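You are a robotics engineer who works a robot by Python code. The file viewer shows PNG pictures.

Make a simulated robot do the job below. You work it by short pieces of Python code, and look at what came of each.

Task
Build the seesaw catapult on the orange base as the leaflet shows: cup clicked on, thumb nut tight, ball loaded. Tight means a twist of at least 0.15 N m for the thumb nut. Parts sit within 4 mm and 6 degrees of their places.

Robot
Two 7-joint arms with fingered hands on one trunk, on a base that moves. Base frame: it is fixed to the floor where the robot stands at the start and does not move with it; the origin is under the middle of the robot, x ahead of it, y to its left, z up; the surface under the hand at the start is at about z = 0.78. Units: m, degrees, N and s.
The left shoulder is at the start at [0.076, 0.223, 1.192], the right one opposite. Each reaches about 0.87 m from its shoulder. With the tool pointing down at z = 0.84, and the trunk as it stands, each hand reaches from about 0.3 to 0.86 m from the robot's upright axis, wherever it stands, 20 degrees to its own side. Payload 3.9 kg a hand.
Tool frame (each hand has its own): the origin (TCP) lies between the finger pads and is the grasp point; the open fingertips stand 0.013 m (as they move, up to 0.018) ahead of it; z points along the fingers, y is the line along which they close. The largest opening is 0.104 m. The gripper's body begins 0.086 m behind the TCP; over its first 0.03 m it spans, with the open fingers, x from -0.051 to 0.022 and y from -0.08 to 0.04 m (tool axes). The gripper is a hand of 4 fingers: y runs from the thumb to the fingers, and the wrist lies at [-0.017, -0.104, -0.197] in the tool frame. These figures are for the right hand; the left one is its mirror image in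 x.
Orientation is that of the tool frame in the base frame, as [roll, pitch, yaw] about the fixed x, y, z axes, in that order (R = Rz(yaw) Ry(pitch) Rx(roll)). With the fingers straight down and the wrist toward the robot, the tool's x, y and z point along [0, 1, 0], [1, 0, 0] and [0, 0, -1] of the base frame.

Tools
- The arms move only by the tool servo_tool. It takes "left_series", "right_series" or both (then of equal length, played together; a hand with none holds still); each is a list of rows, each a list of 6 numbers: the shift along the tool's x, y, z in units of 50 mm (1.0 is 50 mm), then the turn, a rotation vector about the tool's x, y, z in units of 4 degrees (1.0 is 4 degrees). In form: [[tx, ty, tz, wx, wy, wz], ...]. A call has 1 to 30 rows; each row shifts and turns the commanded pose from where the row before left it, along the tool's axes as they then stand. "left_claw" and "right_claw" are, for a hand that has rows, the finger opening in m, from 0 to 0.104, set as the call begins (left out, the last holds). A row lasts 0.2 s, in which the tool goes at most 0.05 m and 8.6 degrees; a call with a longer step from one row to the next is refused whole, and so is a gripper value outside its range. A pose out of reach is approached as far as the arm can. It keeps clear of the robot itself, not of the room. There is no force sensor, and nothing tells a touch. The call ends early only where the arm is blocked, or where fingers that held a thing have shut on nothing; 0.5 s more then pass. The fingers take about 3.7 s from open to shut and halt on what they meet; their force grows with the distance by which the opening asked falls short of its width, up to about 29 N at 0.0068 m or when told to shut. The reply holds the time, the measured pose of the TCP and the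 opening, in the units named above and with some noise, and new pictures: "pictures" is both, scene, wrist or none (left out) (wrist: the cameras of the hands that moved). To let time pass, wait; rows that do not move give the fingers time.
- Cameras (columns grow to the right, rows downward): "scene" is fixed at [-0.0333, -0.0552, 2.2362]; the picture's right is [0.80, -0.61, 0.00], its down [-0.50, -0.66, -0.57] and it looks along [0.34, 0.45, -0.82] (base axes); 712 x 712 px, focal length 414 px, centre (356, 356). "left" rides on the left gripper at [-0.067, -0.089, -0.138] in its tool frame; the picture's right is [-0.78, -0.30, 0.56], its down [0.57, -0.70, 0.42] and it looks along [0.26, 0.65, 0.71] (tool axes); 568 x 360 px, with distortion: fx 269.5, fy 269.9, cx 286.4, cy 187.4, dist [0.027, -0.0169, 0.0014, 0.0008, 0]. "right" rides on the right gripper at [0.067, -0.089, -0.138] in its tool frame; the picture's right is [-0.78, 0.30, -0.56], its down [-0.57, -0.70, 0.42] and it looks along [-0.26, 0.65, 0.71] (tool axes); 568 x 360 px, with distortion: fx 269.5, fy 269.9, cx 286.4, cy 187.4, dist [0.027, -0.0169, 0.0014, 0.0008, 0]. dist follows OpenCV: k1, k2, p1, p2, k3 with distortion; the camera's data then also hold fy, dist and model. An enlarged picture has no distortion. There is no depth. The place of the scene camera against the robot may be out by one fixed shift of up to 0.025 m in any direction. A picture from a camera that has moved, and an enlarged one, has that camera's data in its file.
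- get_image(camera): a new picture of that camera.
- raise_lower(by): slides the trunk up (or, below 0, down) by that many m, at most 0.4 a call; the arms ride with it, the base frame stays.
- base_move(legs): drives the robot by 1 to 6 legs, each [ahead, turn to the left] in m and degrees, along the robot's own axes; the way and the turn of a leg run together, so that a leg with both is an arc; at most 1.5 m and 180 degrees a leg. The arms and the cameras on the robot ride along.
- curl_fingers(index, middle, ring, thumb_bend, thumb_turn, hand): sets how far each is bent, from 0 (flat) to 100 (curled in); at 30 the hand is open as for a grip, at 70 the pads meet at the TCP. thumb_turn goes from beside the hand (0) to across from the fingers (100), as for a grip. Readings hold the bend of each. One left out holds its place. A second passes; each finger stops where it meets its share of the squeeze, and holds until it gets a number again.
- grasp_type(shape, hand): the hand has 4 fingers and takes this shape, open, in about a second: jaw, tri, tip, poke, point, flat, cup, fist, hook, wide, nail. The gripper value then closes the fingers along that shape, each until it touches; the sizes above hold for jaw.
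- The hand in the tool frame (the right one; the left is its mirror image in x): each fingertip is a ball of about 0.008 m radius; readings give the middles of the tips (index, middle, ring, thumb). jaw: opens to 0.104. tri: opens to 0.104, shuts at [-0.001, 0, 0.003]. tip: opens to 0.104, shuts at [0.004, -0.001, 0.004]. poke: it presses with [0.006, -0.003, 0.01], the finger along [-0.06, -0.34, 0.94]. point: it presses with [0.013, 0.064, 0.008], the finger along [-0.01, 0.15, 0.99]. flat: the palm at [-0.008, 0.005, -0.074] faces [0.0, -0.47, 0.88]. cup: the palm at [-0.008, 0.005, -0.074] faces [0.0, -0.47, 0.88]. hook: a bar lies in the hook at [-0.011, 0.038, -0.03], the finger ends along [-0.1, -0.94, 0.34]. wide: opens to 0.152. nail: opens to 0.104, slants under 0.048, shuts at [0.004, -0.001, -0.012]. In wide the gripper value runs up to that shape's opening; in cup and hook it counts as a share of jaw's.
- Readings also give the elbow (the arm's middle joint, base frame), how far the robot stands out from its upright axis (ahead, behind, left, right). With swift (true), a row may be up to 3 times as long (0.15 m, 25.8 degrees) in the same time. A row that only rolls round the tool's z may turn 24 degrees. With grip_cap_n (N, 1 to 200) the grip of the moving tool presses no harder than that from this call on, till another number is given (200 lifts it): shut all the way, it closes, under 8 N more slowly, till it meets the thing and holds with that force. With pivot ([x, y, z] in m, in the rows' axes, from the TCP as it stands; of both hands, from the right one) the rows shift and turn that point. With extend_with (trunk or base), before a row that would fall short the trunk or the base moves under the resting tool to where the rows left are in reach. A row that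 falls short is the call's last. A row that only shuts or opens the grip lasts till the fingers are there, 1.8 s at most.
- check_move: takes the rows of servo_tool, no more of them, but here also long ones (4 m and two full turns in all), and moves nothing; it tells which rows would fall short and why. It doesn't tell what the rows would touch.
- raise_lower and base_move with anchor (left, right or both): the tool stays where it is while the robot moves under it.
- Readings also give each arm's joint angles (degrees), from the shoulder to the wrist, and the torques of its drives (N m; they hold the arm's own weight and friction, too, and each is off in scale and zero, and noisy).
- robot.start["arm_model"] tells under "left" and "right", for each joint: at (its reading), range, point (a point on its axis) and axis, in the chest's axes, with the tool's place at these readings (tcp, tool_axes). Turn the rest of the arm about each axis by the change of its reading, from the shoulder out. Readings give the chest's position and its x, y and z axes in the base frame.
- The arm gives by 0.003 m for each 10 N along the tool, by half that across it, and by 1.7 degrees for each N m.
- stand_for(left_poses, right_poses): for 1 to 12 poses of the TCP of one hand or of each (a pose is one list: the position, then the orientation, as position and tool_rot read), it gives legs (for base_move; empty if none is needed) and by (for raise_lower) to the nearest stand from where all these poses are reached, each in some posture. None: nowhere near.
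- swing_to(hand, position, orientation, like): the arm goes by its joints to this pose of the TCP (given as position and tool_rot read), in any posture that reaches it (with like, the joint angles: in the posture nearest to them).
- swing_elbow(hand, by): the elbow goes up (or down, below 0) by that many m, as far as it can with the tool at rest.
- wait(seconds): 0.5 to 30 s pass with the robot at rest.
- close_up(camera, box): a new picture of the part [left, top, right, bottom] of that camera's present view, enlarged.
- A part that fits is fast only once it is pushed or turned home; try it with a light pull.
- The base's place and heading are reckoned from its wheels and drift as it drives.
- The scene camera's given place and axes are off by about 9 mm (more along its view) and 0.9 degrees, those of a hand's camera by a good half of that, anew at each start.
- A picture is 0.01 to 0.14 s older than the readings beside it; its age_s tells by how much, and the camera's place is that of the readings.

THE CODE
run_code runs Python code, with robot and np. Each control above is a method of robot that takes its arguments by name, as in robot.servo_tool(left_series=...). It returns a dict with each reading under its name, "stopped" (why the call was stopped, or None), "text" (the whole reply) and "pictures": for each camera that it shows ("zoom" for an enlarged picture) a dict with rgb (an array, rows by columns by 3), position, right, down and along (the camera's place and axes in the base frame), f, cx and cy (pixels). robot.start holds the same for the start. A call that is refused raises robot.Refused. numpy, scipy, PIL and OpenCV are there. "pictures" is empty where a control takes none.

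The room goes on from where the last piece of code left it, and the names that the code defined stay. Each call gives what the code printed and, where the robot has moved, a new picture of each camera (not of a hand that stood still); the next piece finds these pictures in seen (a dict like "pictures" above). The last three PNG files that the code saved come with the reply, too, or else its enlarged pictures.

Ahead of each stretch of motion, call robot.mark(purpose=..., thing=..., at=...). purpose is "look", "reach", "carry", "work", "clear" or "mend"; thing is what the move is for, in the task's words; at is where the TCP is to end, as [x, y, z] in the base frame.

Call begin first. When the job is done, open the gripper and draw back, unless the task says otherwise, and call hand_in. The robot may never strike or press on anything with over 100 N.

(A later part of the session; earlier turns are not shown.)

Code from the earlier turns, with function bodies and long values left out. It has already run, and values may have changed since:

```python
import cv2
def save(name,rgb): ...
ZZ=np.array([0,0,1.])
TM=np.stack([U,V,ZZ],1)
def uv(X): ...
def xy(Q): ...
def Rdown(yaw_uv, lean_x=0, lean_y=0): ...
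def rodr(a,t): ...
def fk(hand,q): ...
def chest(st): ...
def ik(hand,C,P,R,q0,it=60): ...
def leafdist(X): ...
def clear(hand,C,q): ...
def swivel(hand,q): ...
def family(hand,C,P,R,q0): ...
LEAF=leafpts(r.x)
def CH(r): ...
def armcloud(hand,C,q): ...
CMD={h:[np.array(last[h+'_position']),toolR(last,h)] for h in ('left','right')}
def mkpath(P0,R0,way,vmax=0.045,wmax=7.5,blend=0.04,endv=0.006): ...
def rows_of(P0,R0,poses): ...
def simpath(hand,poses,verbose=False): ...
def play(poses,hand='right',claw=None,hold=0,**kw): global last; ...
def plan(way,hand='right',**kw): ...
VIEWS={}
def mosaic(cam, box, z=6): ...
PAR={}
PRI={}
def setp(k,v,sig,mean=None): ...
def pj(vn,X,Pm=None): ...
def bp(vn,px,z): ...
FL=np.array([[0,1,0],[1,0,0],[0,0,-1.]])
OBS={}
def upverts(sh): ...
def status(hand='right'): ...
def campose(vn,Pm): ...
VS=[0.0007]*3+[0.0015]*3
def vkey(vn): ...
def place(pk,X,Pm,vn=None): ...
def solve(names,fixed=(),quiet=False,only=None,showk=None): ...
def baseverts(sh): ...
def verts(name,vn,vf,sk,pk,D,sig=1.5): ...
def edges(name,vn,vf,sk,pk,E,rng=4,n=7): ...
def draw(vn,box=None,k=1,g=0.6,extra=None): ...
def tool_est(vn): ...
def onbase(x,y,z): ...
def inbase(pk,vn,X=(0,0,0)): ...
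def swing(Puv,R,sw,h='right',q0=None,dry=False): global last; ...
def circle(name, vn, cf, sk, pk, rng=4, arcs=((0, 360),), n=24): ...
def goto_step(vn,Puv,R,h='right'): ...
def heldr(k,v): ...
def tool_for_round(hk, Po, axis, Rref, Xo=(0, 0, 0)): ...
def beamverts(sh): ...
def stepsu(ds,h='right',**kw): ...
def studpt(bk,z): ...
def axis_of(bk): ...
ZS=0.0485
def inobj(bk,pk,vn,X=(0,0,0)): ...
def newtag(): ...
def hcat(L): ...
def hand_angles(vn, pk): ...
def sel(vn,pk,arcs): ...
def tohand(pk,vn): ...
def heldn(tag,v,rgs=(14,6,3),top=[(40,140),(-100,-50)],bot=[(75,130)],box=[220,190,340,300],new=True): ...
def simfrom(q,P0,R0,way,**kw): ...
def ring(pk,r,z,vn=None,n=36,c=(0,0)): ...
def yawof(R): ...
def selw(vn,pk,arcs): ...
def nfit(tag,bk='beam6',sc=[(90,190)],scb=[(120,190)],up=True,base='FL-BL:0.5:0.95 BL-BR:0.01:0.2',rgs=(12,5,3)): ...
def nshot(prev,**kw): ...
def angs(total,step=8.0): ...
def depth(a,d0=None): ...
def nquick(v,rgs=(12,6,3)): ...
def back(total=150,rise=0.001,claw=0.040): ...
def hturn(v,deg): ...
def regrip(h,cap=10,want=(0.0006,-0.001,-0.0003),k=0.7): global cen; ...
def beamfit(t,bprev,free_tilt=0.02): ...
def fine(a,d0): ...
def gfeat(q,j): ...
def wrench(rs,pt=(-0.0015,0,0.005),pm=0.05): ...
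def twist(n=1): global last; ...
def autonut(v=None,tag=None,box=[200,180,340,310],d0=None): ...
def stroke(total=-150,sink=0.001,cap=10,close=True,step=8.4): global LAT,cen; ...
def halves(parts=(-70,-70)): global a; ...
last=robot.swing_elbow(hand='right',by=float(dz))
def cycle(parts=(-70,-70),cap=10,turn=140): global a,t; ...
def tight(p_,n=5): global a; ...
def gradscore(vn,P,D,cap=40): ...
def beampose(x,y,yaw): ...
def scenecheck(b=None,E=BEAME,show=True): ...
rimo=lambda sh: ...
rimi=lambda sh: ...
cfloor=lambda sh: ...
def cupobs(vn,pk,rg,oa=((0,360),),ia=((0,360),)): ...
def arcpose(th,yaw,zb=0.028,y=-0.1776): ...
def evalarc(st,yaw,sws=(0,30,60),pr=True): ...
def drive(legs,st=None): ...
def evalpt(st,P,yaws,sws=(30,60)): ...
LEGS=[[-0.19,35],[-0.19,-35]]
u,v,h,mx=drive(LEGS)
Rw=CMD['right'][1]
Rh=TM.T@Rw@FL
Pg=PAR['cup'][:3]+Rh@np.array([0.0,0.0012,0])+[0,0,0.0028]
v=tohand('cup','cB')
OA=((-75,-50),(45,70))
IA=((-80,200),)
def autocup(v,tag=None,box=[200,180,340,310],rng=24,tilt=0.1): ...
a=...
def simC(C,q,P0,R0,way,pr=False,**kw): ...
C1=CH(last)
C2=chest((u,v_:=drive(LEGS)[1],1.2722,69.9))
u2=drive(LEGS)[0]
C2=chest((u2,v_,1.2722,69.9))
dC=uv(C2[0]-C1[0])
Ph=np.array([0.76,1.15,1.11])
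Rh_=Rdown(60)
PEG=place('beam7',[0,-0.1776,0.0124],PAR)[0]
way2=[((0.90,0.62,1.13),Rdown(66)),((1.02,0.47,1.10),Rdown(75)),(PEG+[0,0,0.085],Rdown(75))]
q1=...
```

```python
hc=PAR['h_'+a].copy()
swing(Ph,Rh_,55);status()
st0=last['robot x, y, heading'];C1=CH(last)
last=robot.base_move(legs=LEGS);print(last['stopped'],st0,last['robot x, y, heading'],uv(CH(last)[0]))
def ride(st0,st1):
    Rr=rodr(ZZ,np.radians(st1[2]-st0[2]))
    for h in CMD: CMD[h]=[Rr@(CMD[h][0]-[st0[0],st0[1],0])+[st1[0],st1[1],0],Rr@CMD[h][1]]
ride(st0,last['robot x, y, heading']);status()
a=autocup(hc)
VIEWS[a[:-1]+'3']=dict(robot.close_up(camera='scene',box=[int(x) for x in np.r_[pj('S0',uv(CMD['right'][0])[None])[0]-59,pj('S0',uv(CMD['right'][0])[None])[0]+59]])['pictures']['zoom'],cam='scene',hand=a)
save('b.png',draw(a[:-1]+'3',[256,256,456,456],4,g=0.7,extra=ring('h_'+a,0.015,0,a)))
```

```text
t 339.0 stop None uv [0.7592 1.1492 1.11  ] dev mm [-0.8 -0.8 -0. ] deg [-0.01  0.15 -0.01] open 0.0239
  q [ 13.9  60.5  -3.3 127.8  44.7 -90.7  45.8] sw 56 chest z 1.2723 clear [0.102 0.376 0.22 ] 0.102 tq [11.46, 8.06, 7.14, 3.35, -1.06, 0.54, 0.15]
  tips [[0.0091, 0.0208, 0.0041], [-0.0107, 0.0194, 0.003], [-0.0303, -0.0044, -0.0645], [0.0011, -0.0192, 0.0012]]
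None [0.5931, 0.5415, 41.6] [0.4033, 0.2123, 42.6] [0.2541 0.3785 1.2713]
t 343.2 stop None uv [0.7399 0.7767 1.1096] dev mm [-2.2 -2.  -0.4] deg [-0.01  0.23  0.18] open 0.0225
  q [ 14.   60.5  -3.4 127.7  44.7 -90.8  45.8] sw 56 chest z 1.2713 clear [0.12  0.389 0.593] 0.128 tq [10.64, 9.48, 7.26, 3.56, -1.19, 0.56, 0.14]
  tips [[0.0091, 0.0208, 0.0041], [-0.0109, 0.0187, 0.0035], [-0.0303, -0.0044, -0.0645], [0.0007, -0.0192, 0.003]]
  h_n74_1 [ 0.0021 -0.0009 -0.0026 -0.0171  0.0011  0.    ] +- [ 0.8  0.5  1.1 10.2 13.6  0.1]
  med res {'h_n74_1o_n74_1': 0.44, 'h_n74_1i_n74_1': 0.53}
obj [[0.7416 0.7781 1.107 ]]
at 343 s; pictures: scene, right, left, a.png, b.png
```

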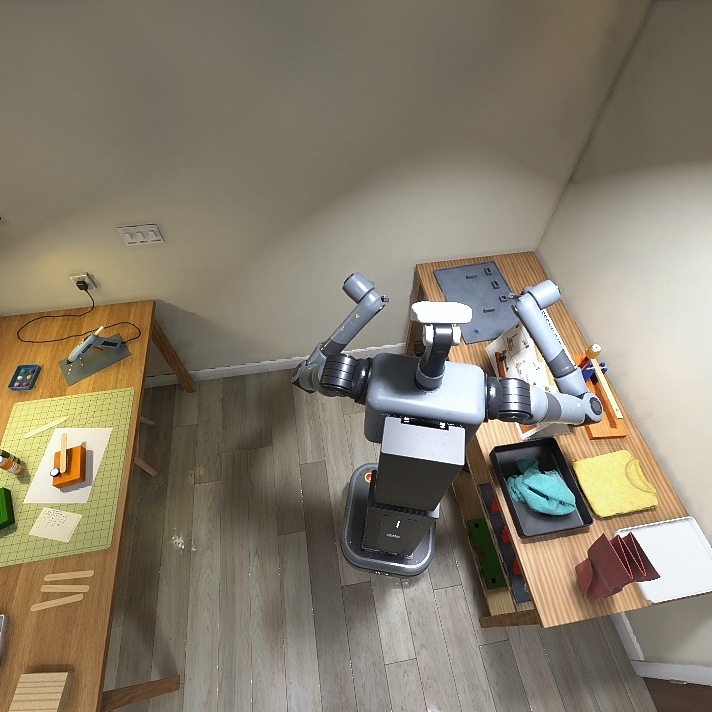

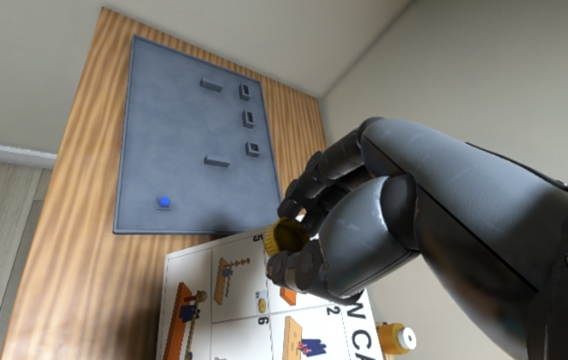

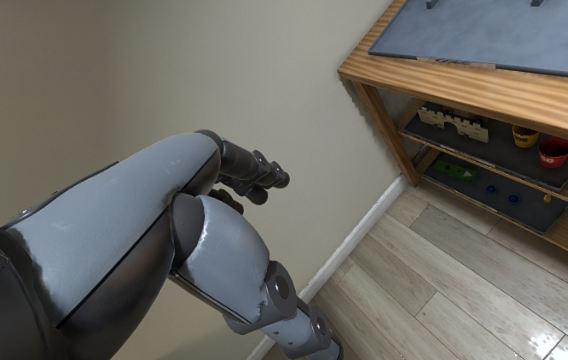

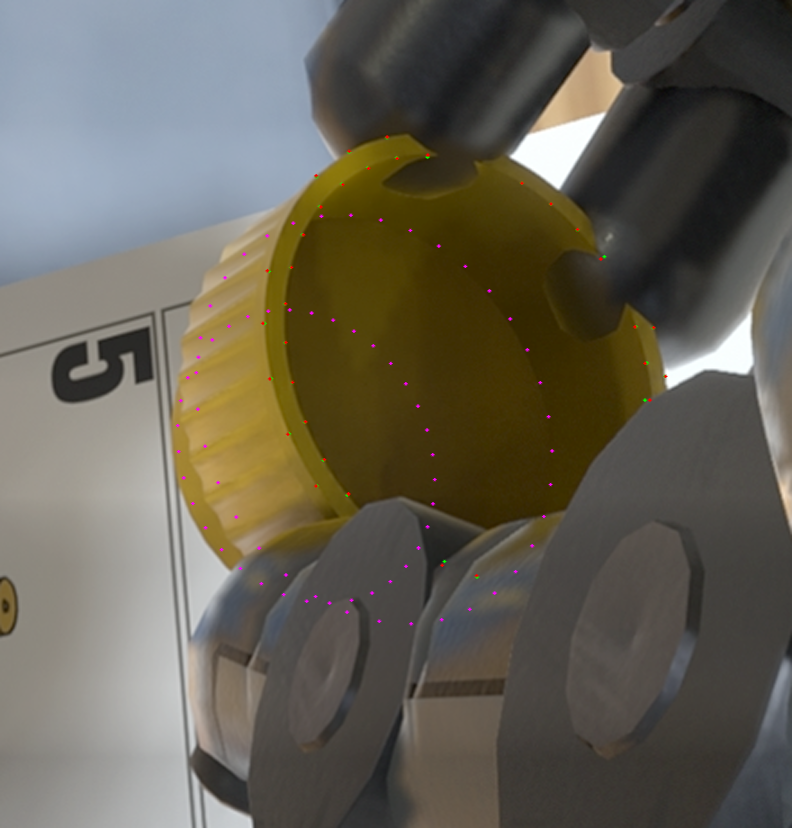

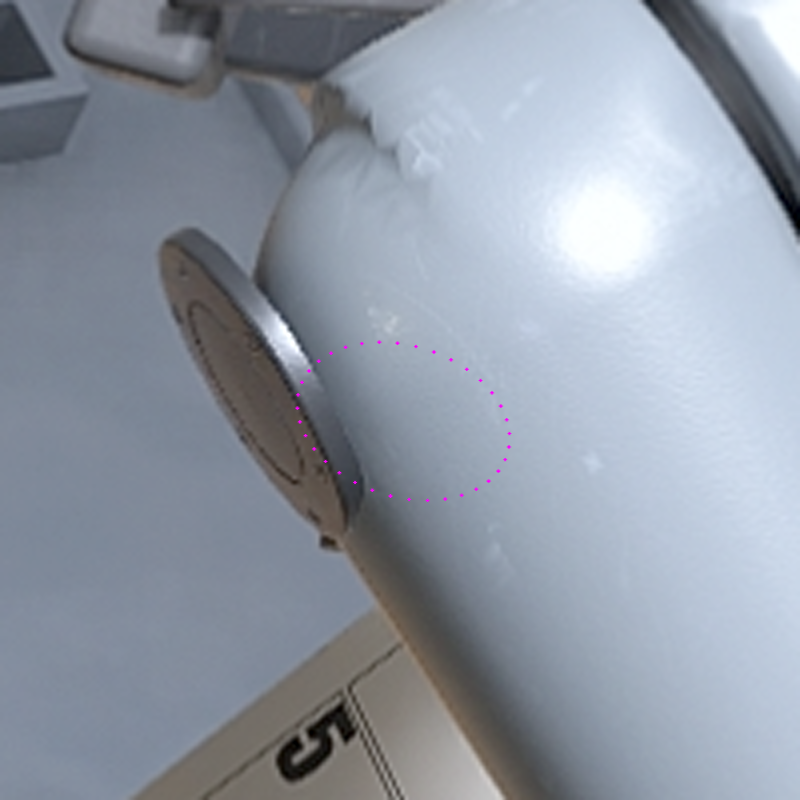

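```python
VIEWS['oB']=mosaic('right',[120,170,210,230]);VIEWS['oN']=mosaic('right',[350,300,440,360]);VIEWS['oL']=mosaic('right',[110,220,200,280]);VIEWS['oS']=mosaic('scene',[420,270,538,388])
NT=studpt('beam7',ZS+0.0016)
save('a.png',np.vstack([hcat([draw('oB',g=0.8,extra=np.array([[0.715,0.945,0.793]])),draw('oN',g=0.8,extra=ring('beam7',0.0043,ZS+0.0016,c=(0,0.0618),n=12))]),hcat([draw('oL',g=0.8,extra=uv(LEAF)),draw('oS',[60,180,628,537],g=0.8)])]))
p=pj('oN',NT[None])[0];print(p)
pp=plan(way2);simpath('right',pp)
r=robot.check_move(right_series=rows_of(*CMD['right'],pp));print(r['text'][:200])
```

```text
[365.5526 191.3568]
sim: n 15 min clear [0.074 0.095 0.603 0.133] err 0.0001 q [-16.  52.  49.  83.  74. -82. -42.] sw 43
every row is in reach
right fingertips at the last pose, as now bent (base frame): [[1.135, -0.075, 0.986], [1.148, -0.09, 0.987], [1.147, -0.119, 1.054], [1.114, -0.108, 0.987]]
at 343 s; pictures: scene, a.png
```

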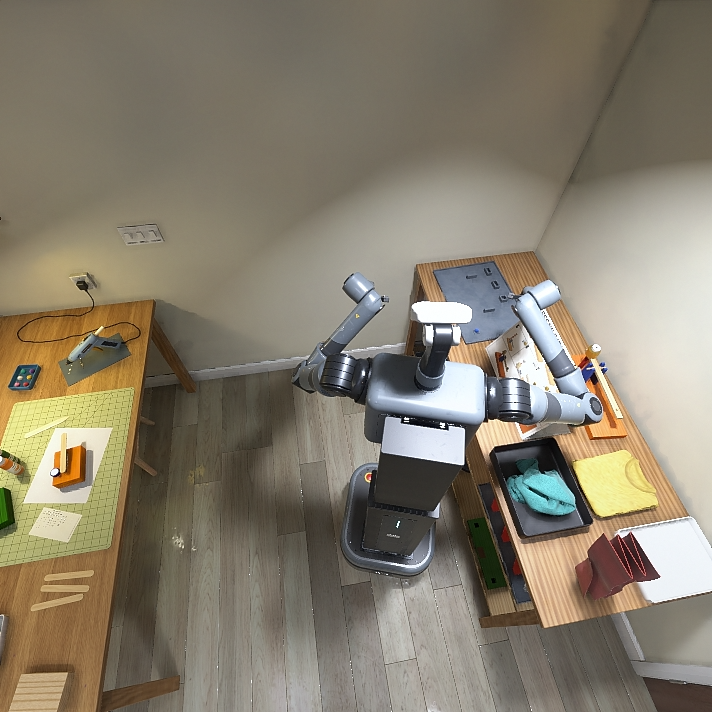

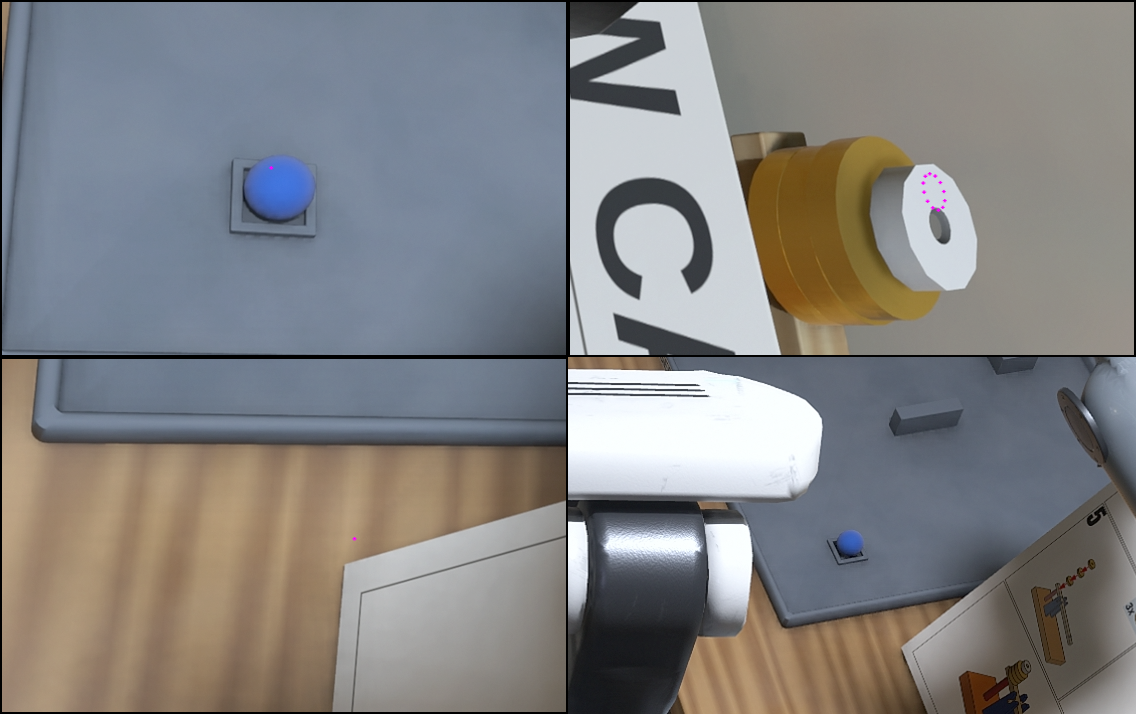

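```python
way2[-1]=(PEG+[0,-0.008,0.075],Rdown(75));pp=plan(way2);simpath('right',pp)
r=robot.check_move(right_series=rows_of(*CMD['right'],pp));assert 'every row is in reach' in r['text']
play(pp);status()
def cshots(box=[170,120,350,330]):
    t=newtag();a,b,c=t+'1',t+'3',t+'2'
    VIEWS[a]=mosaic('right',box);VIEWS[b]=mosaic('scene',[555,330,673,448]);VIEWS[b]['hand']=a;VIEWS[c]=mosaic('right',[20,0,420,360],3);vkey(a);return t
t=cshots();a=autocup(PAR['h_'+a],tag=t+'1')
ex=np.vstack([place('beam7',np.array(list(beamverts(PAR['s_beam']).values())),PAR),place('base',np.array([baseverts(PAR['s_base'])[k] for k in ('FL','FR','BL','BR')]),PAR)])
save('a.png',draw(a,g=0.8,extra=ex));save('b.png',draw(t+'2',g=0.8,extra=ex));save('c.png',draw(t+'3',g=0.8,extra=ring('h_'+a,0.015,0,a)))
```

```text
sim: n 15 min clear [0.074 0.095 0.603 0.133] err 0.0001 q [-17.  52.  50.  82.  74. -82. -44.] sw 43
t 346.5 stop None uv [1.0368 0.4415 0.9799] dev mm [-3.7 -2.4 -1. ] deg [-0.02  0.09  0.25] open 0.0225
  q [-16.2  50.2  50.9  82.9  72.3 -83.  -43.8] sw 41 chest z 1.2707 clear [0.11  0.097 0.927] 0.135 tq [3.01, 15.37, 6.02, 6.52, -0.24, 0.59, 0.22]
  tips [[0.0091, 0.0208, 0.0041], [-0.0111, 0.0193, 0.0028], [-0.0303, -0.0044, -0.0645], [-0.0003, -0.0193, 0.0034]]
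  h_n75_1 [ 0.001  -0.0003 -0.0011 -0.0038  0.0068  0.    ] +- [ 0.7  0.4  1.   9.1 12.4  0.1]
  med res {'h_n75_1o_n75_1': 0.57, 'h_n75_1i_n75_1': 0.36}
obj [[1.0374 0.4424 0.9788]]
at 347 s; pictures: scene, right, a.png, b.png, c.png
```

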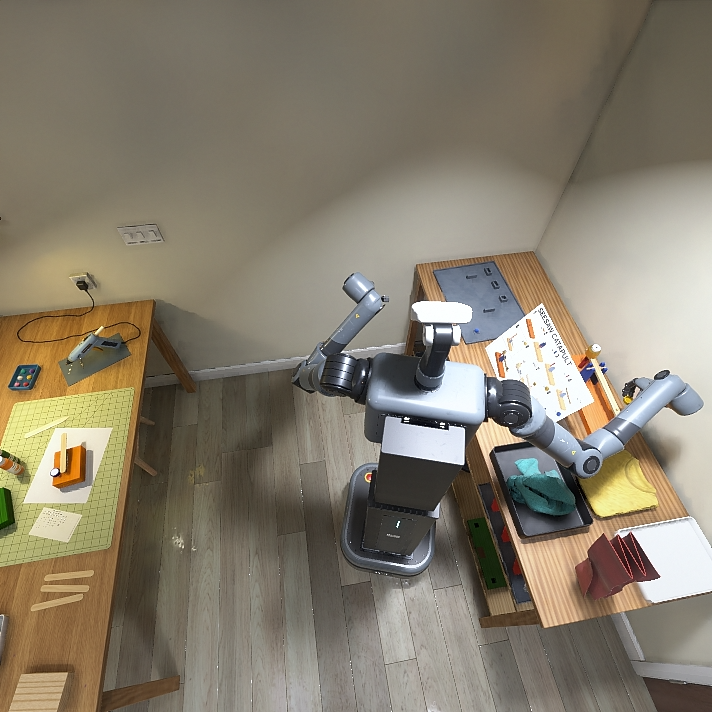

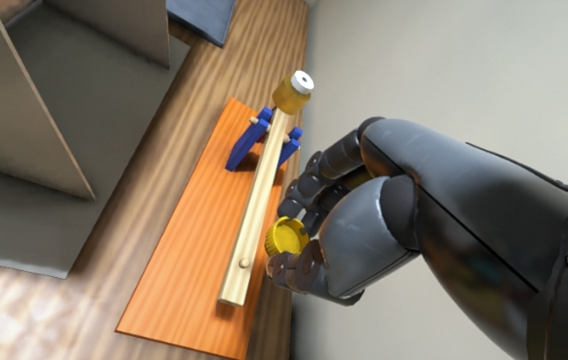

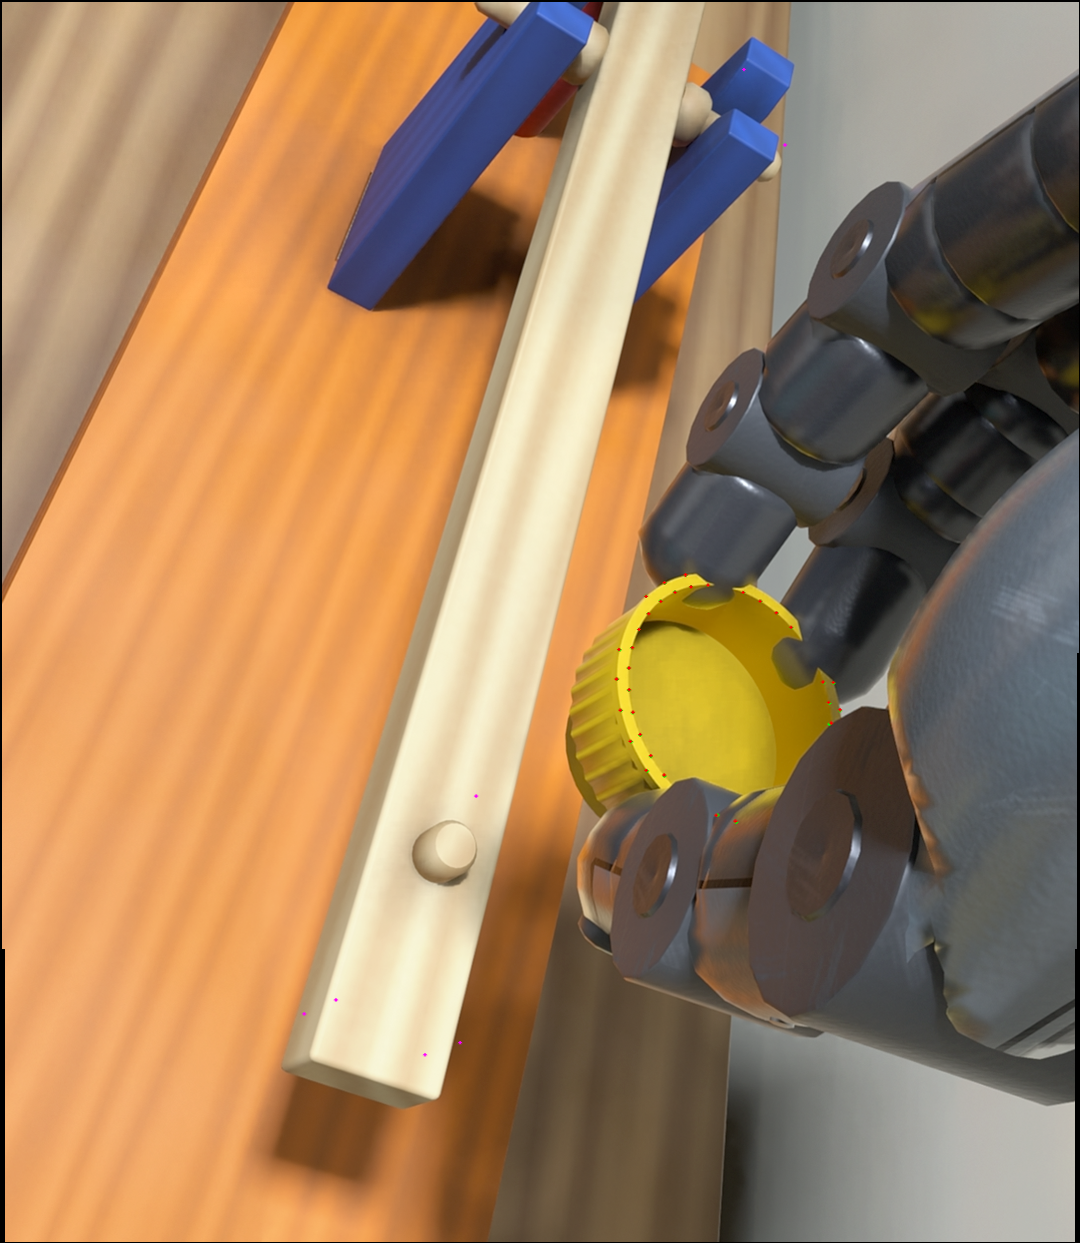

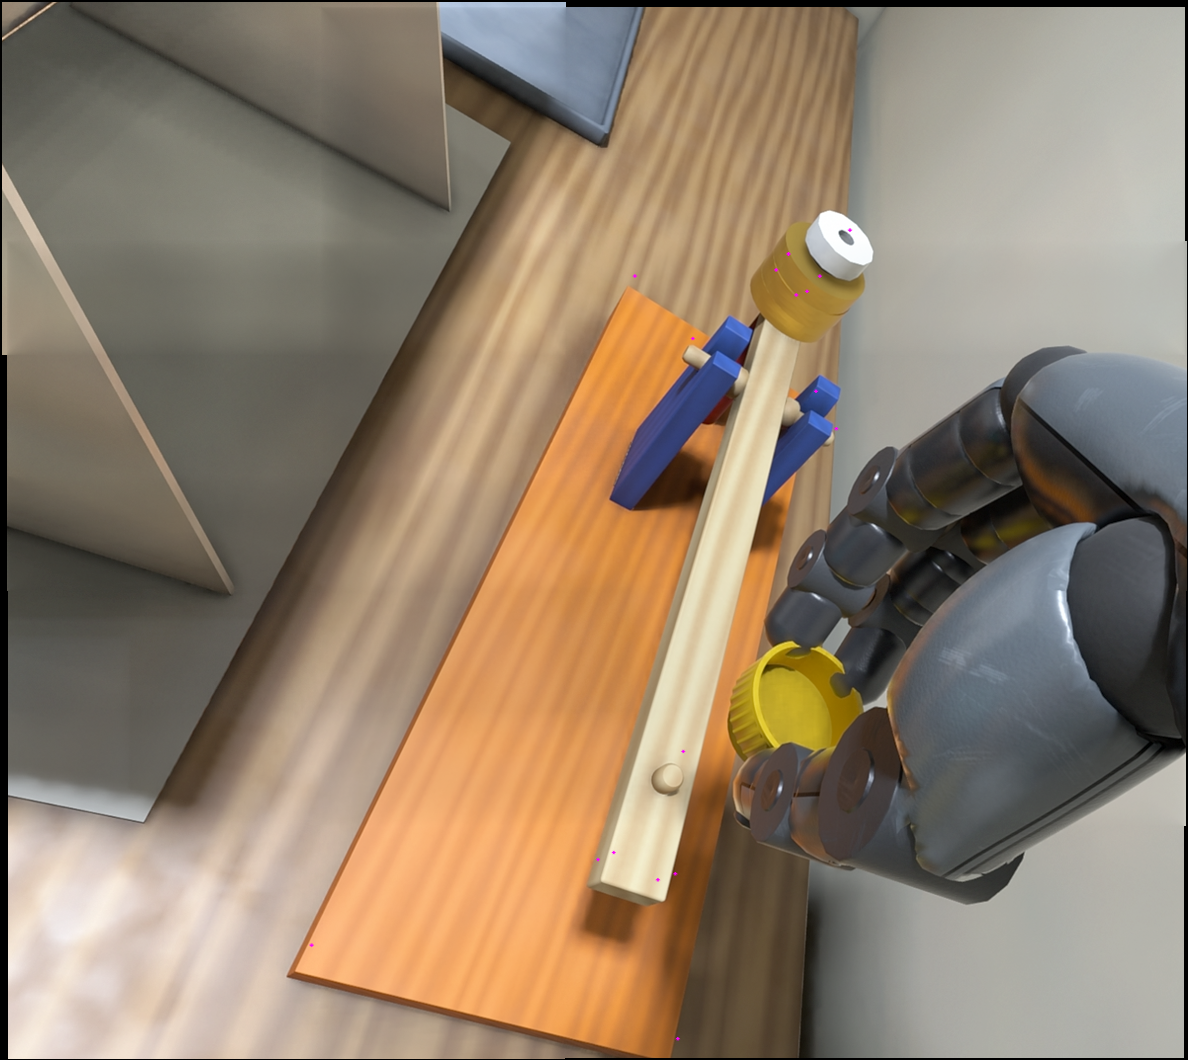

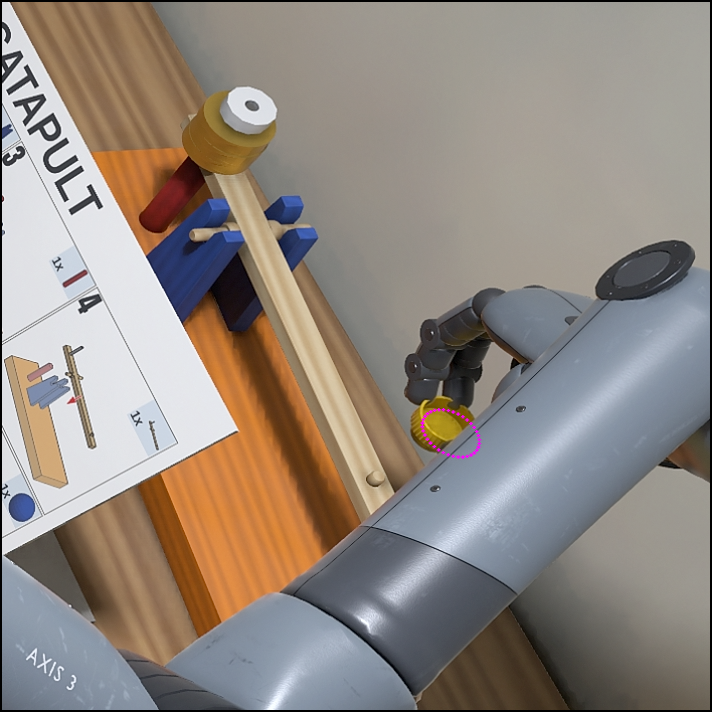

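```python
a,b,c=t+'1',t+'3',t+'2';vk=vkey(a)
setp(vk,[0,0.009,0,0,0,0],[.02,.02,.001,.002,.002,.03])
verts('tmp',c,baseverts,'s_base','base',{'FL':(630,287),'FR':(294,972)});verts('tmp2',a,upverts,'s_up','upN',{'Bfr':(328,287),'Bbr':(373,310)})
solve(['tmp','tmp2'],only=[vk]);OBS.pop('tmp');OBS.pop('tmp2')
BE2='FL-FR:0.03:0.5 FL-FR:0.5:0.97 FR-BR:0.03:0.85 FL-BL:0.05:0.35 BL-BR:0.88:0.98'
pegc=lambda sh:((0,sh[0],sh[1]),sh[2]);pegb=lambda sh:((0,sh[0],0.0057),sh[3])
setp('s_p',[-0.1776,0.0124,0.003,0.004],[.002,.002,.001,.001]);setp('beam8',PAR['beam7'],[.002,.002,.0003,.004,.004,.02])
for rg in (8,4,3):
    edges('be_'+c,c,baseverts,'s_base','base',BE2,min(rg,4));edges('uN_'+a,a,upverts,'s_up','upN','Bfr-Bbr',rg)
    edges('bme_'+a,a,beamverts,'s_beam','beam8','Tbl-Tbr:0.42:0.7 Tbl-Tbr:0.7:0.97 Bfl-Bfr:0.45:0.7 Bfl-Bfr:0.7:0.97 Bfr-Bbr',rg)
    edges('bms_'+b,b,beamverts,'s_beam','beam8','Tbl-Tbr:0.42:0.7 Tbl-Tbr:0.7:0.92 Bfl-Bfr:0.45:0.7 Bfl-Bfr:0.7:0.92 Tbl-Tbr:0.2:0.27',3)
    circle('pt_'+a,a,pegc,'s_p','beam8',rg,n=16);circle('pb_'+a,a,pegb,'s_p','beam8',rg,arcs=((140,290),),n=24)
    circle('nh_'+c,c,lambda sh:((0,0.0618,ZS+0.0016),0.0043),'s_p','beam8',3,n=10);circle('nh_'+b,b,lambda sh:((0,0.0618,ZS+0.0016),0.0043),'s_p','beam8',2,n=10)
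    solve(['be_'+c,'uN_'+a,'bme_'+a,'bms_'+b,'pt_'+a,'pb_'+a,'nh_'+c,'nh_'+b],only=[vk,'beam8','s_p'],quiet=rg>3)
print(inbase('beam8',None));save('a.png',draw(a,[250,700,600,1150],2,g=1.3));save('b.png',draw(c,g=0.9))
```

```text
v_r346.5 [ 0.0019  0.0074  0.0006  0.001  -0.0002  0.002 ] +- [0.8 0.7 0.7 1.8 2.  2.1]
  med res {'tmp': 0.63, 'tmp2': 0.31}
  beam8 [ 1.0596  0.629   0.8931 -0.0012  0.0065 -0.1066] +- [0.2 0.2 0.2 2.4 3.  1.7]
  s_p [-0.1774  0.0123  0.0032  0.0038] +- [0.2 0.3 0.1 0.1]
  v_r346.5 [ 0.0015  0.008   0.001   0.0007 -0.0008 -0.0007] +- [0.5 0.5 0.4 1.3 1.5 1.2]
  med res {'be_n75_2': 0.46, 'uN_n75_1': 0.11, 'bme_n75_1': 0.23, 'bms_n75_3': 0.16, 'pt_n75_1': 0.13, 'pb_n75_1': 0.28, 'nh_n75_2': 0.45, 'nh_n75_3': 0.63}
(array([-0.03, -0.71, 84.7 ]), array([-0.06,  0.35, -0.01]))
at 347 s; pictures: a.png, b.png
```

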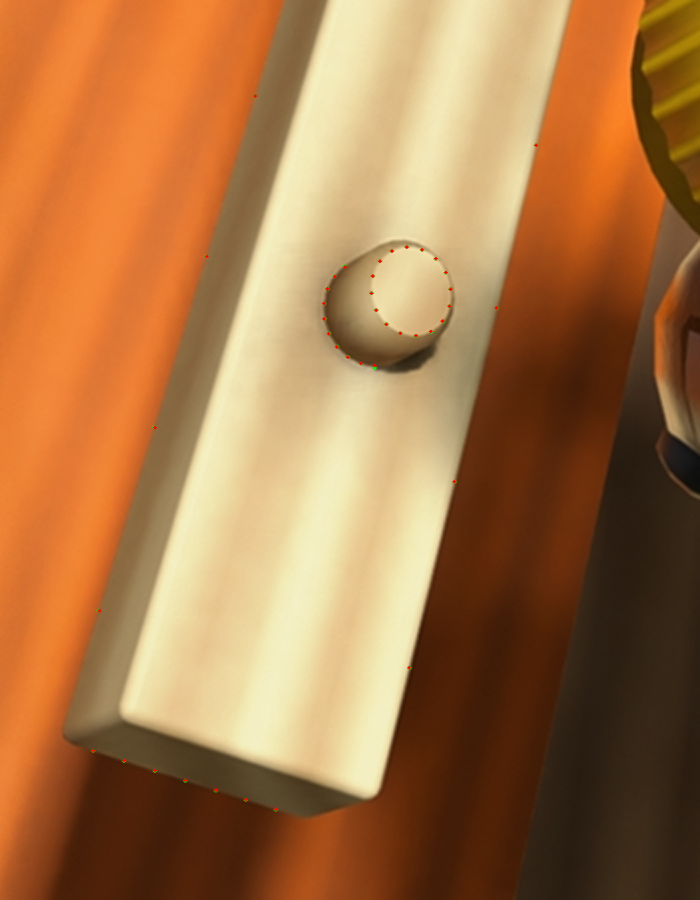

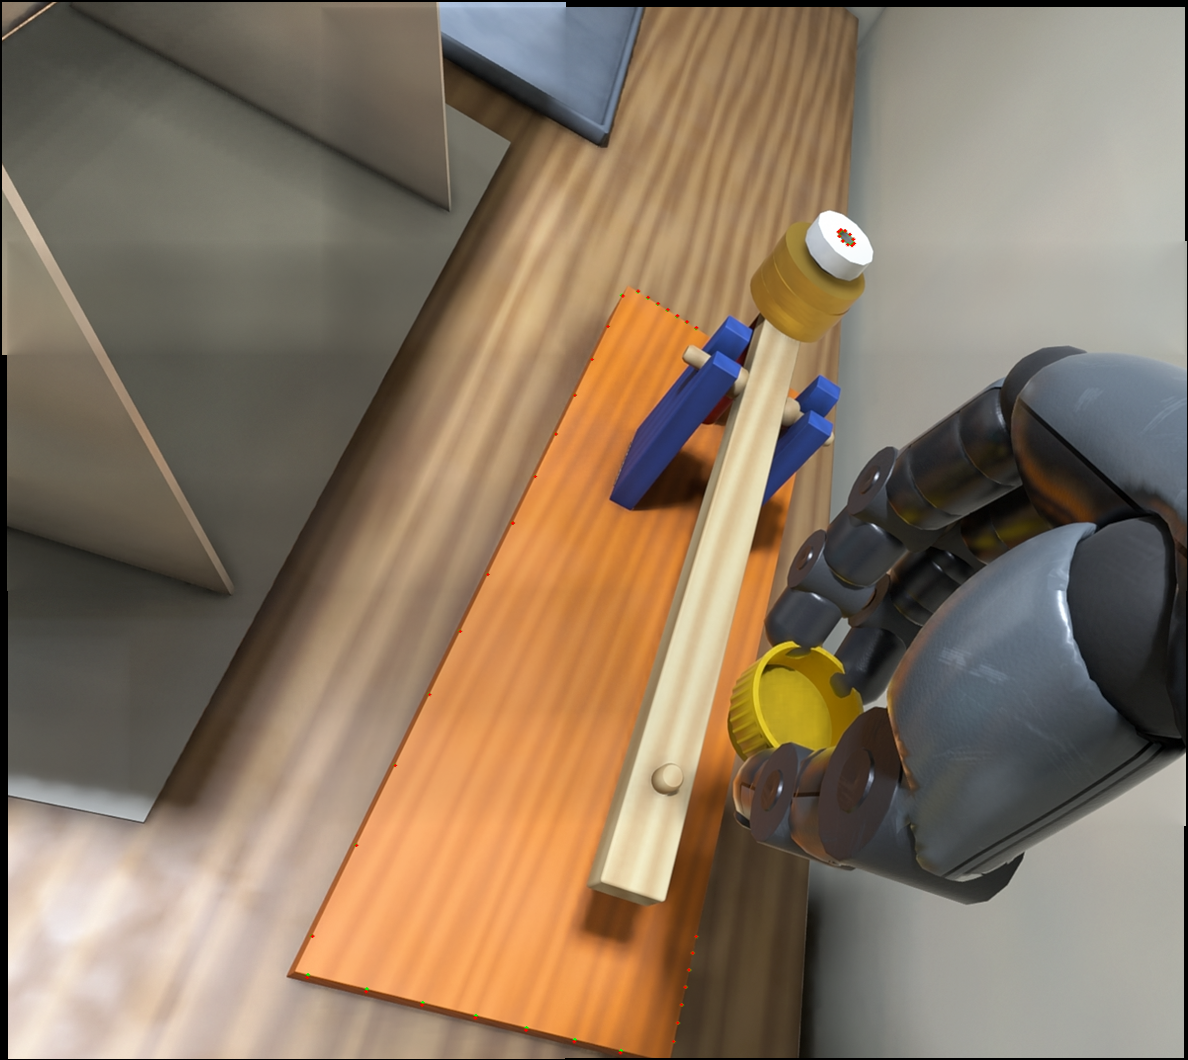

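```python
# shape of foot and floor from the tray pictures (before shifting the map)
setp('s_f',[0.010,0.020,0.011],[.002,.002,.002]);foot=lambda sh:((0,0,-sh[1]),sh[0]);flo=lambda sh:((0,0,-sh[2]),0.01355)
setp('cup0',[0.7007,1.2017,0.8018,0,0,0],[.01,.01,.002,.001,.001,1e-4]);PRI['h_cB'][0][3:5]=[0.002,0.012];PRI['h_cB'][1][3:5]=0.003
def az(vn,pk): d=campose(vn,PAR)[0]-PAR[pk][:3];return np.degrees(np.arctan2(d[1],d[0]))
for rg in (5,3,3):
    N=cupobs('Z4','cup0',3)+cupobs('X4','cup0',3)+cupobs('K2','cup0',1.2)+cupobs('cB','h_cB',3,oa=((-75,70),(100,170)),ia=((-80,200),))
    for vn in ('X4','K2'): N.append('ft_'+vn);circle(N[-1],vn,foot,'s_f','cup0',rg if vn=='X4' else 2,arcs=((az(vn,'cup0')-50,az(vn,'cup0')+50),),n=48)
    for vn in ('X4','Z4'): N.append('fl_'+vn);circle(N[-1],vn,flo,'s_f','cup0',rg,arcs=((az(vn,'cup0')+135,az(vn,'cup0')+225),),n=48)
    N+=['ft_cB','fl_cB'];circle(N[-2],'cB',foot,'s_f','h_cB',rg,arcs=((115,165),),n=48);circle(N[-1],'cB',flo,'s_f','h_cB',rg,arcs=((-90,20),),n=48)
    solve(N,only=['cup0','s_f','h_cB',vkey('Z4'),vkey('X4')],quiet=rg>3)
im0=draw('X4',[100,30,480,350],1.5,g=0.7)
SH=np.array([-0.0015,-0.008,-0.0005])
for k in ('base','upN','upF','beam6','beam7','beam8'): PAR[k]=PAR[k]+np.r_[SH,0,0,0]
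LEAF=LEAF+xy(SH);PAR['scene']=PAR['scene']+np.r_[VIEWS[b]['Rt'].T@SH,0,0,0]
setp(vk,PAR[vk]+np.r_[SH,0,0,0],VS,mean=np.zeros(6))
def cupfull(a,rg=3):
    hk='h_'+a;N=cupobs(a,hk,rg,oa=((-70,-55),(45,70),(100,150)),ia=((-75,-55),(-10,10),(48,160)))+['ft_'+a,'fl_'+a]
    circle(N[-2],a,foot,'s_f',hk,rg,arcs=((115,170),),n=48);circle(N[-1],a,flo,'s_f',hk,rg,arcs=((-85,-5),),n=48);return N
hk='h_'+a
for rg in (4,3):
    N=cupfull(a,rg)+['cs_'+b];circle(N[-1],b,rimi,'s_c',hk,1.5,arcs=((50,150),),n=36);solve(N,only=[hk],quiet=rg>3)
save('a.png',hcat([im0,draw(a,[540,550,880,860],1.8,g=0.9)]));save('b.png',draw(b,[350,360,500,510],5,g=0.8))
```

```text
cup0 [ 0.6999  1.2003  0.8033  0.0004 -0.0004  0.    ] +- [0.2 0.3 0.4 0.9 0.9 0.1]
  h_cB [ 0.0002 -0.0008 -0.0015  0.0019  0.0117  0.    ] +- [0.2 0.1 0.3 2.5 2.4 0.1]
  s_f [0.01   0.0201 0.011 ] +- [0.3 0.4 0.1]
  v_r117.9 [-0.0003 -0.0005 -0.0002 -0.0003  0.0005 -0.0001] +- [0.3 0.4 0.4 1.3 1.3 1.4]
  v_r131.6 [-0.0001 -0.      0.      0.0003  0.      0.    ] +- [0.3 0.4 0.4 1.3 1.3 1.5]
  med res {'h_cBo_cB': 0.46, 'h_cBi_cB': 0.47, 'ft_X4': 0.72, 'ft_K2': 0.21, 'fl_X4': 0.16, 'fl_Z4': 0.05, 'ft_cB': 0.18, 'fl_cB': 0.08}
  cup0 [ 0.6999  1.2003  0.8033  0.0004 -0.0004  0.    ] +- [0.2 0.3 0.4 0.9 0.9 0.1]
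  h_cB [ 0.0002 -0.0008 -0.0015  0.0019  0.0117  0.    ] +- [0.2 0.1 0.3 2.5 2.4 0.1]
  s_f [0.01   0.0201 0.011 ] +- [0.3 0.4 0.1]
  v_r117.9 [-0.0003 -0.0005 -0.0002 -0.0003  0.0005 -0.0001] +- [0.3 0.4 0.4 1.3 1.3 1.4]
  v_r131.6 [-0.0001 -0.      0.      0.0003 -0.      0.    ] +- [0.3 0.4 0.4 1.3 1.3 1.5]
  med res {'h_cBo_cB': 0.46, 'h_cBi_cB': 0.47, 'ft_X4': 0.69, 'ft_K2': 0.21, 'fl_X4': 0.16, 'fl_Z4': 0.05, 'ft_cB': 0.16, 'fl_cB': 0.08}
  h_n75_1 [ 0.0009 -0.0003 -0.0011 -0.0119  0.0146  0.    ] +- [0.3 0.2 0.4 5.2 5.4 0.1]
  med res {'h_n75_1o_n75_1': 0.48, 'h_n75_1i_n75_1': 0.39, 'ft_n75_1': 0.32, 'fl_n75_1': 0.08, 'cs_n75_3': 1.3}
at 347 s; pictures: a.png, b.png
```

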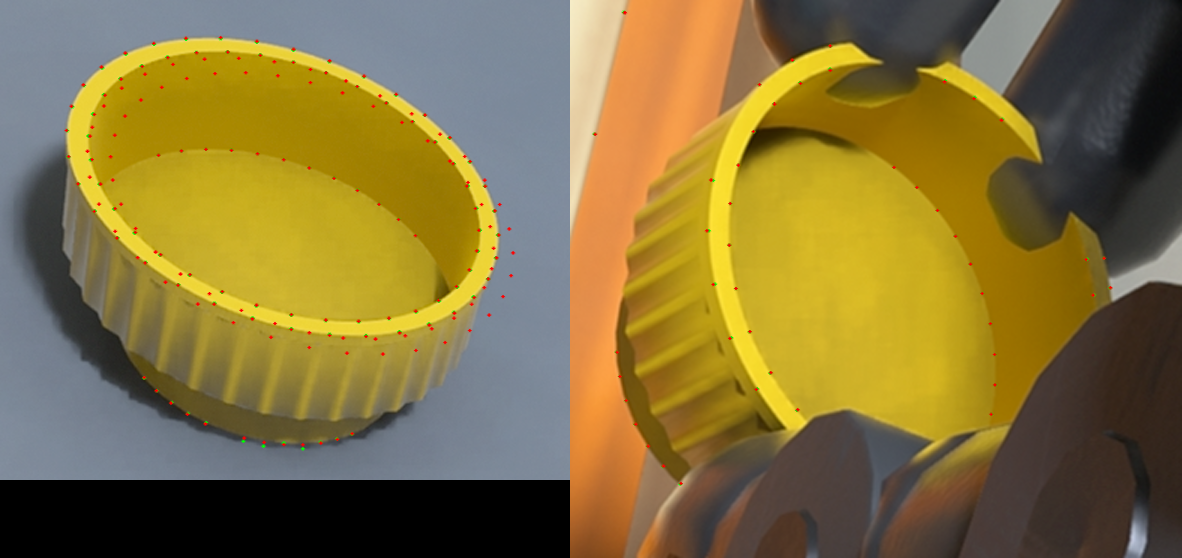

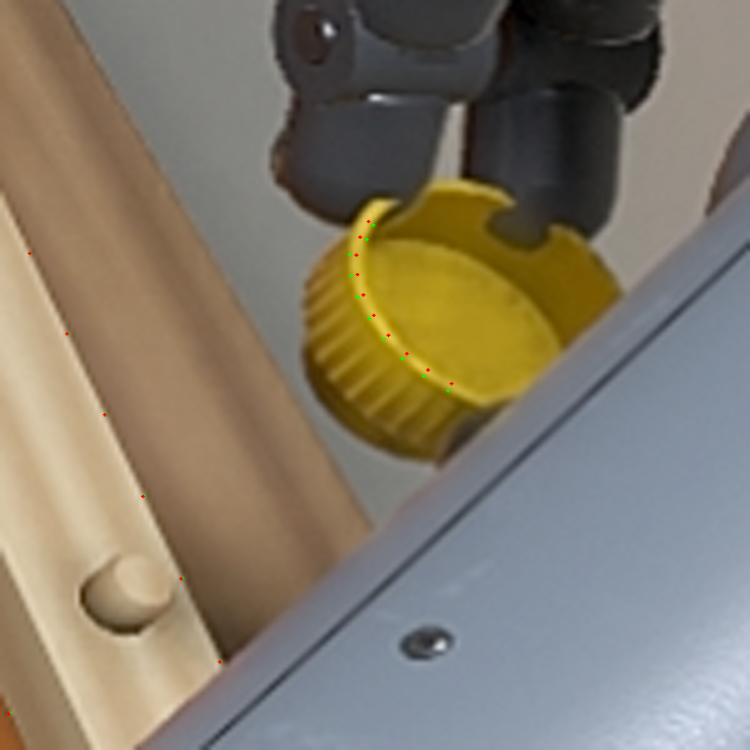

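```python
CB=(0,0,-0.0203);PY,PZ=-0.1774,0.0124
def pegpt(bk,z=0): return place(bk,[0,PY,PZ+z],PAR)[0]
def onpeg(bk,a):
    q,tl=inobj(bk,'h_'+a,a,CB);q=1000*(q-[0,PY,PZ]);print('foot rel. peg top mm',np.round(q,2),'tilt',np.round(tl,2));return q
onpeg('beam8',a)
Pt,Rt=tool_for_round(hk,pegpt('beam8',0.004),axis_of('beam8'),Rdown(75),CB);Pe,Re=tool_est(a)
tg=(uv(CMD['right'][0])+Pt-Pe,Rt@(TM@Re).T@CMD['right'][1]);print(np.round(1000*(Pt-Pe),1))
pp=plan([tg],vmax=0.018,endv=0.003);simpath('right',pp);play(pp);status()
def cfit(bprev,hprev,tilt=0.004,base=BE2,rgs=(10,5,3),BEa='Tbl-Tbr:0.42:0.6 Tbl-Tbr:0.6:0.72 Bfl-Bfr:0.45:0.7 Bfl-Bfr:0.7:0.8 Bfl-Bfr:0.955:0.99 Bfr-Bbr',BEs='Tbl-Tbr:0.42:0.7 Bfl-Bfr:0.45:0.7 Bfl-Bfr:0.7:0.82 Tbl-Tbr:0.2:0.27',tag=None,nut=True):
    t=tag or cshots();a,b,c=t+'1',t+'3',t+'2';autocup(hprev,tag=a);hk='h_'+a;bk='bm_'+t;vk=vkey(a)
    setp(bk,PAR[bprev] if isinstance(bprev,str) else bprev,[.002,.002,.0005,tilt,.004,.02])
    for rg in rgs:
        N=['be_'+c,'bme_'+a];edges(N[0],c,baseverts,'s_base','base',base,min(rg,7));edges(N[1],a,beamverts,'s_beam',bk,BEa,rg)
        if BEs: N+=['bms_'+b];edges(N[-1],b,beamverts,'s_beam',bk,BEs,3)
        if rg<8:
            N+=cupfull(a,3)
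            if nut: N+=['nh_'+c,'nh_'+b];circle(N[-2],c,lambda sh:((0,0.0618,ZS+0.0016),0.0043),'s_p',bk,3,n=10);circle(N[-1],b,lambda sh:((0,0.0618,ZS+0.0016),0.0043),'s_p',bk,2,n=10)
        solve(N,only=[vk,bk,hk],quiet=rg>3)
    print('beam',inbase(bk,None));q=onpeg(bk,a)
    save('a.png',draw(a,[300,450,950,1100],1.3,g=0.9));save('b.png',draw(b,[120,60,520,600],1.8,g=0.8,extra=ring(hk,0.015,0,a,n=18)));save('c.png',draw(c,[250,100,1000,1060],g=0.9));return t,bk,q
t,bk,q=cfit('beam8',PAR[hk])
```

```text
foot rel. peg top mm [-1.82 -2.8  53.93] tilt [-0.86  0.76]
[  2.1   2.2 -50. ]
sim: n 4 min clear [0.086 0.092 0.922 0.102] err 0.0000 q [-13.  49.  47.  76.  72. -79. -49.] sw 41
t 347.7 stop None uv [1.0392 0.445  0.928 ] dev mm [-3.4 -1.1 -3.1] deg [0.15 0.04 0.46] open 0.0225
  q [-14.1  47.8  47.5  77.7  71.6 -78.9 -48.3] sw 41 chest z 1.2707 clear [0.082 0.096 0.923] 0.101 tq [3.17, 15.32, 5.24, 7.03, -0.25, 0.55, 0.09]
  tips [[0.0091, 0.0208, 0.0041], [-0.0111, 0.0193, 0.0028], [-0.0303, -0.0044, -0.0645], [-0.0003, -0.0193, 0.0034]]
  h_n76_1 [ 0.0006 -0.0001 -0.0006 -0.0003  0.0103  0.    ] +- [ 0.7  0.4  1.   8.9 12.3  0.1]
  med res {'h_n76_1o_n76_1': 0.64, 'h_n76_1i_n76_1': 0.33}
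obj [[1.0394 0.4456 0.9274]]
  bm_n76_ [ 1.0586  0.6217  0.8921 -0.002   0.0086 -0.1082] +- [0.2 0.2 0.3 2.2 3.  1.4]
  h_n76_1 [ 0.0006 -0.0001 -0.0005 -0.0079  0.0155  0.    ] +- [0.3 0.2 0.4 5.4 5.4 0.1]
  v_r347.7 [-0.0016 -0.0001  0.001   0.0022  0.0006  0.002 ] +- [0.3 0.3 0.3 1.  1.2 0.8]
  med res {'bme_n76_1': 0.08, 'bms_n76_3': 0.1, 'h_n76_1o_n76_1': 0.55, 'h_n76_1i_n76_1': 0.35, 'ft_n76_1': 0.1, 'fl_n76_1': 0.14, 'nh_n76_2': 0.45, 'nh_n76_3': 0.44}
beam (array([ 0.37,  0.08, 84.23]), array([-0.12,  0.47, -0.1 ]))
foot rel. peg top mm [-2.38  0.28  3.29] tilt [0.19 0.06]
at 348 s; pictures: scene, right, a.png, b.png, c.png
```

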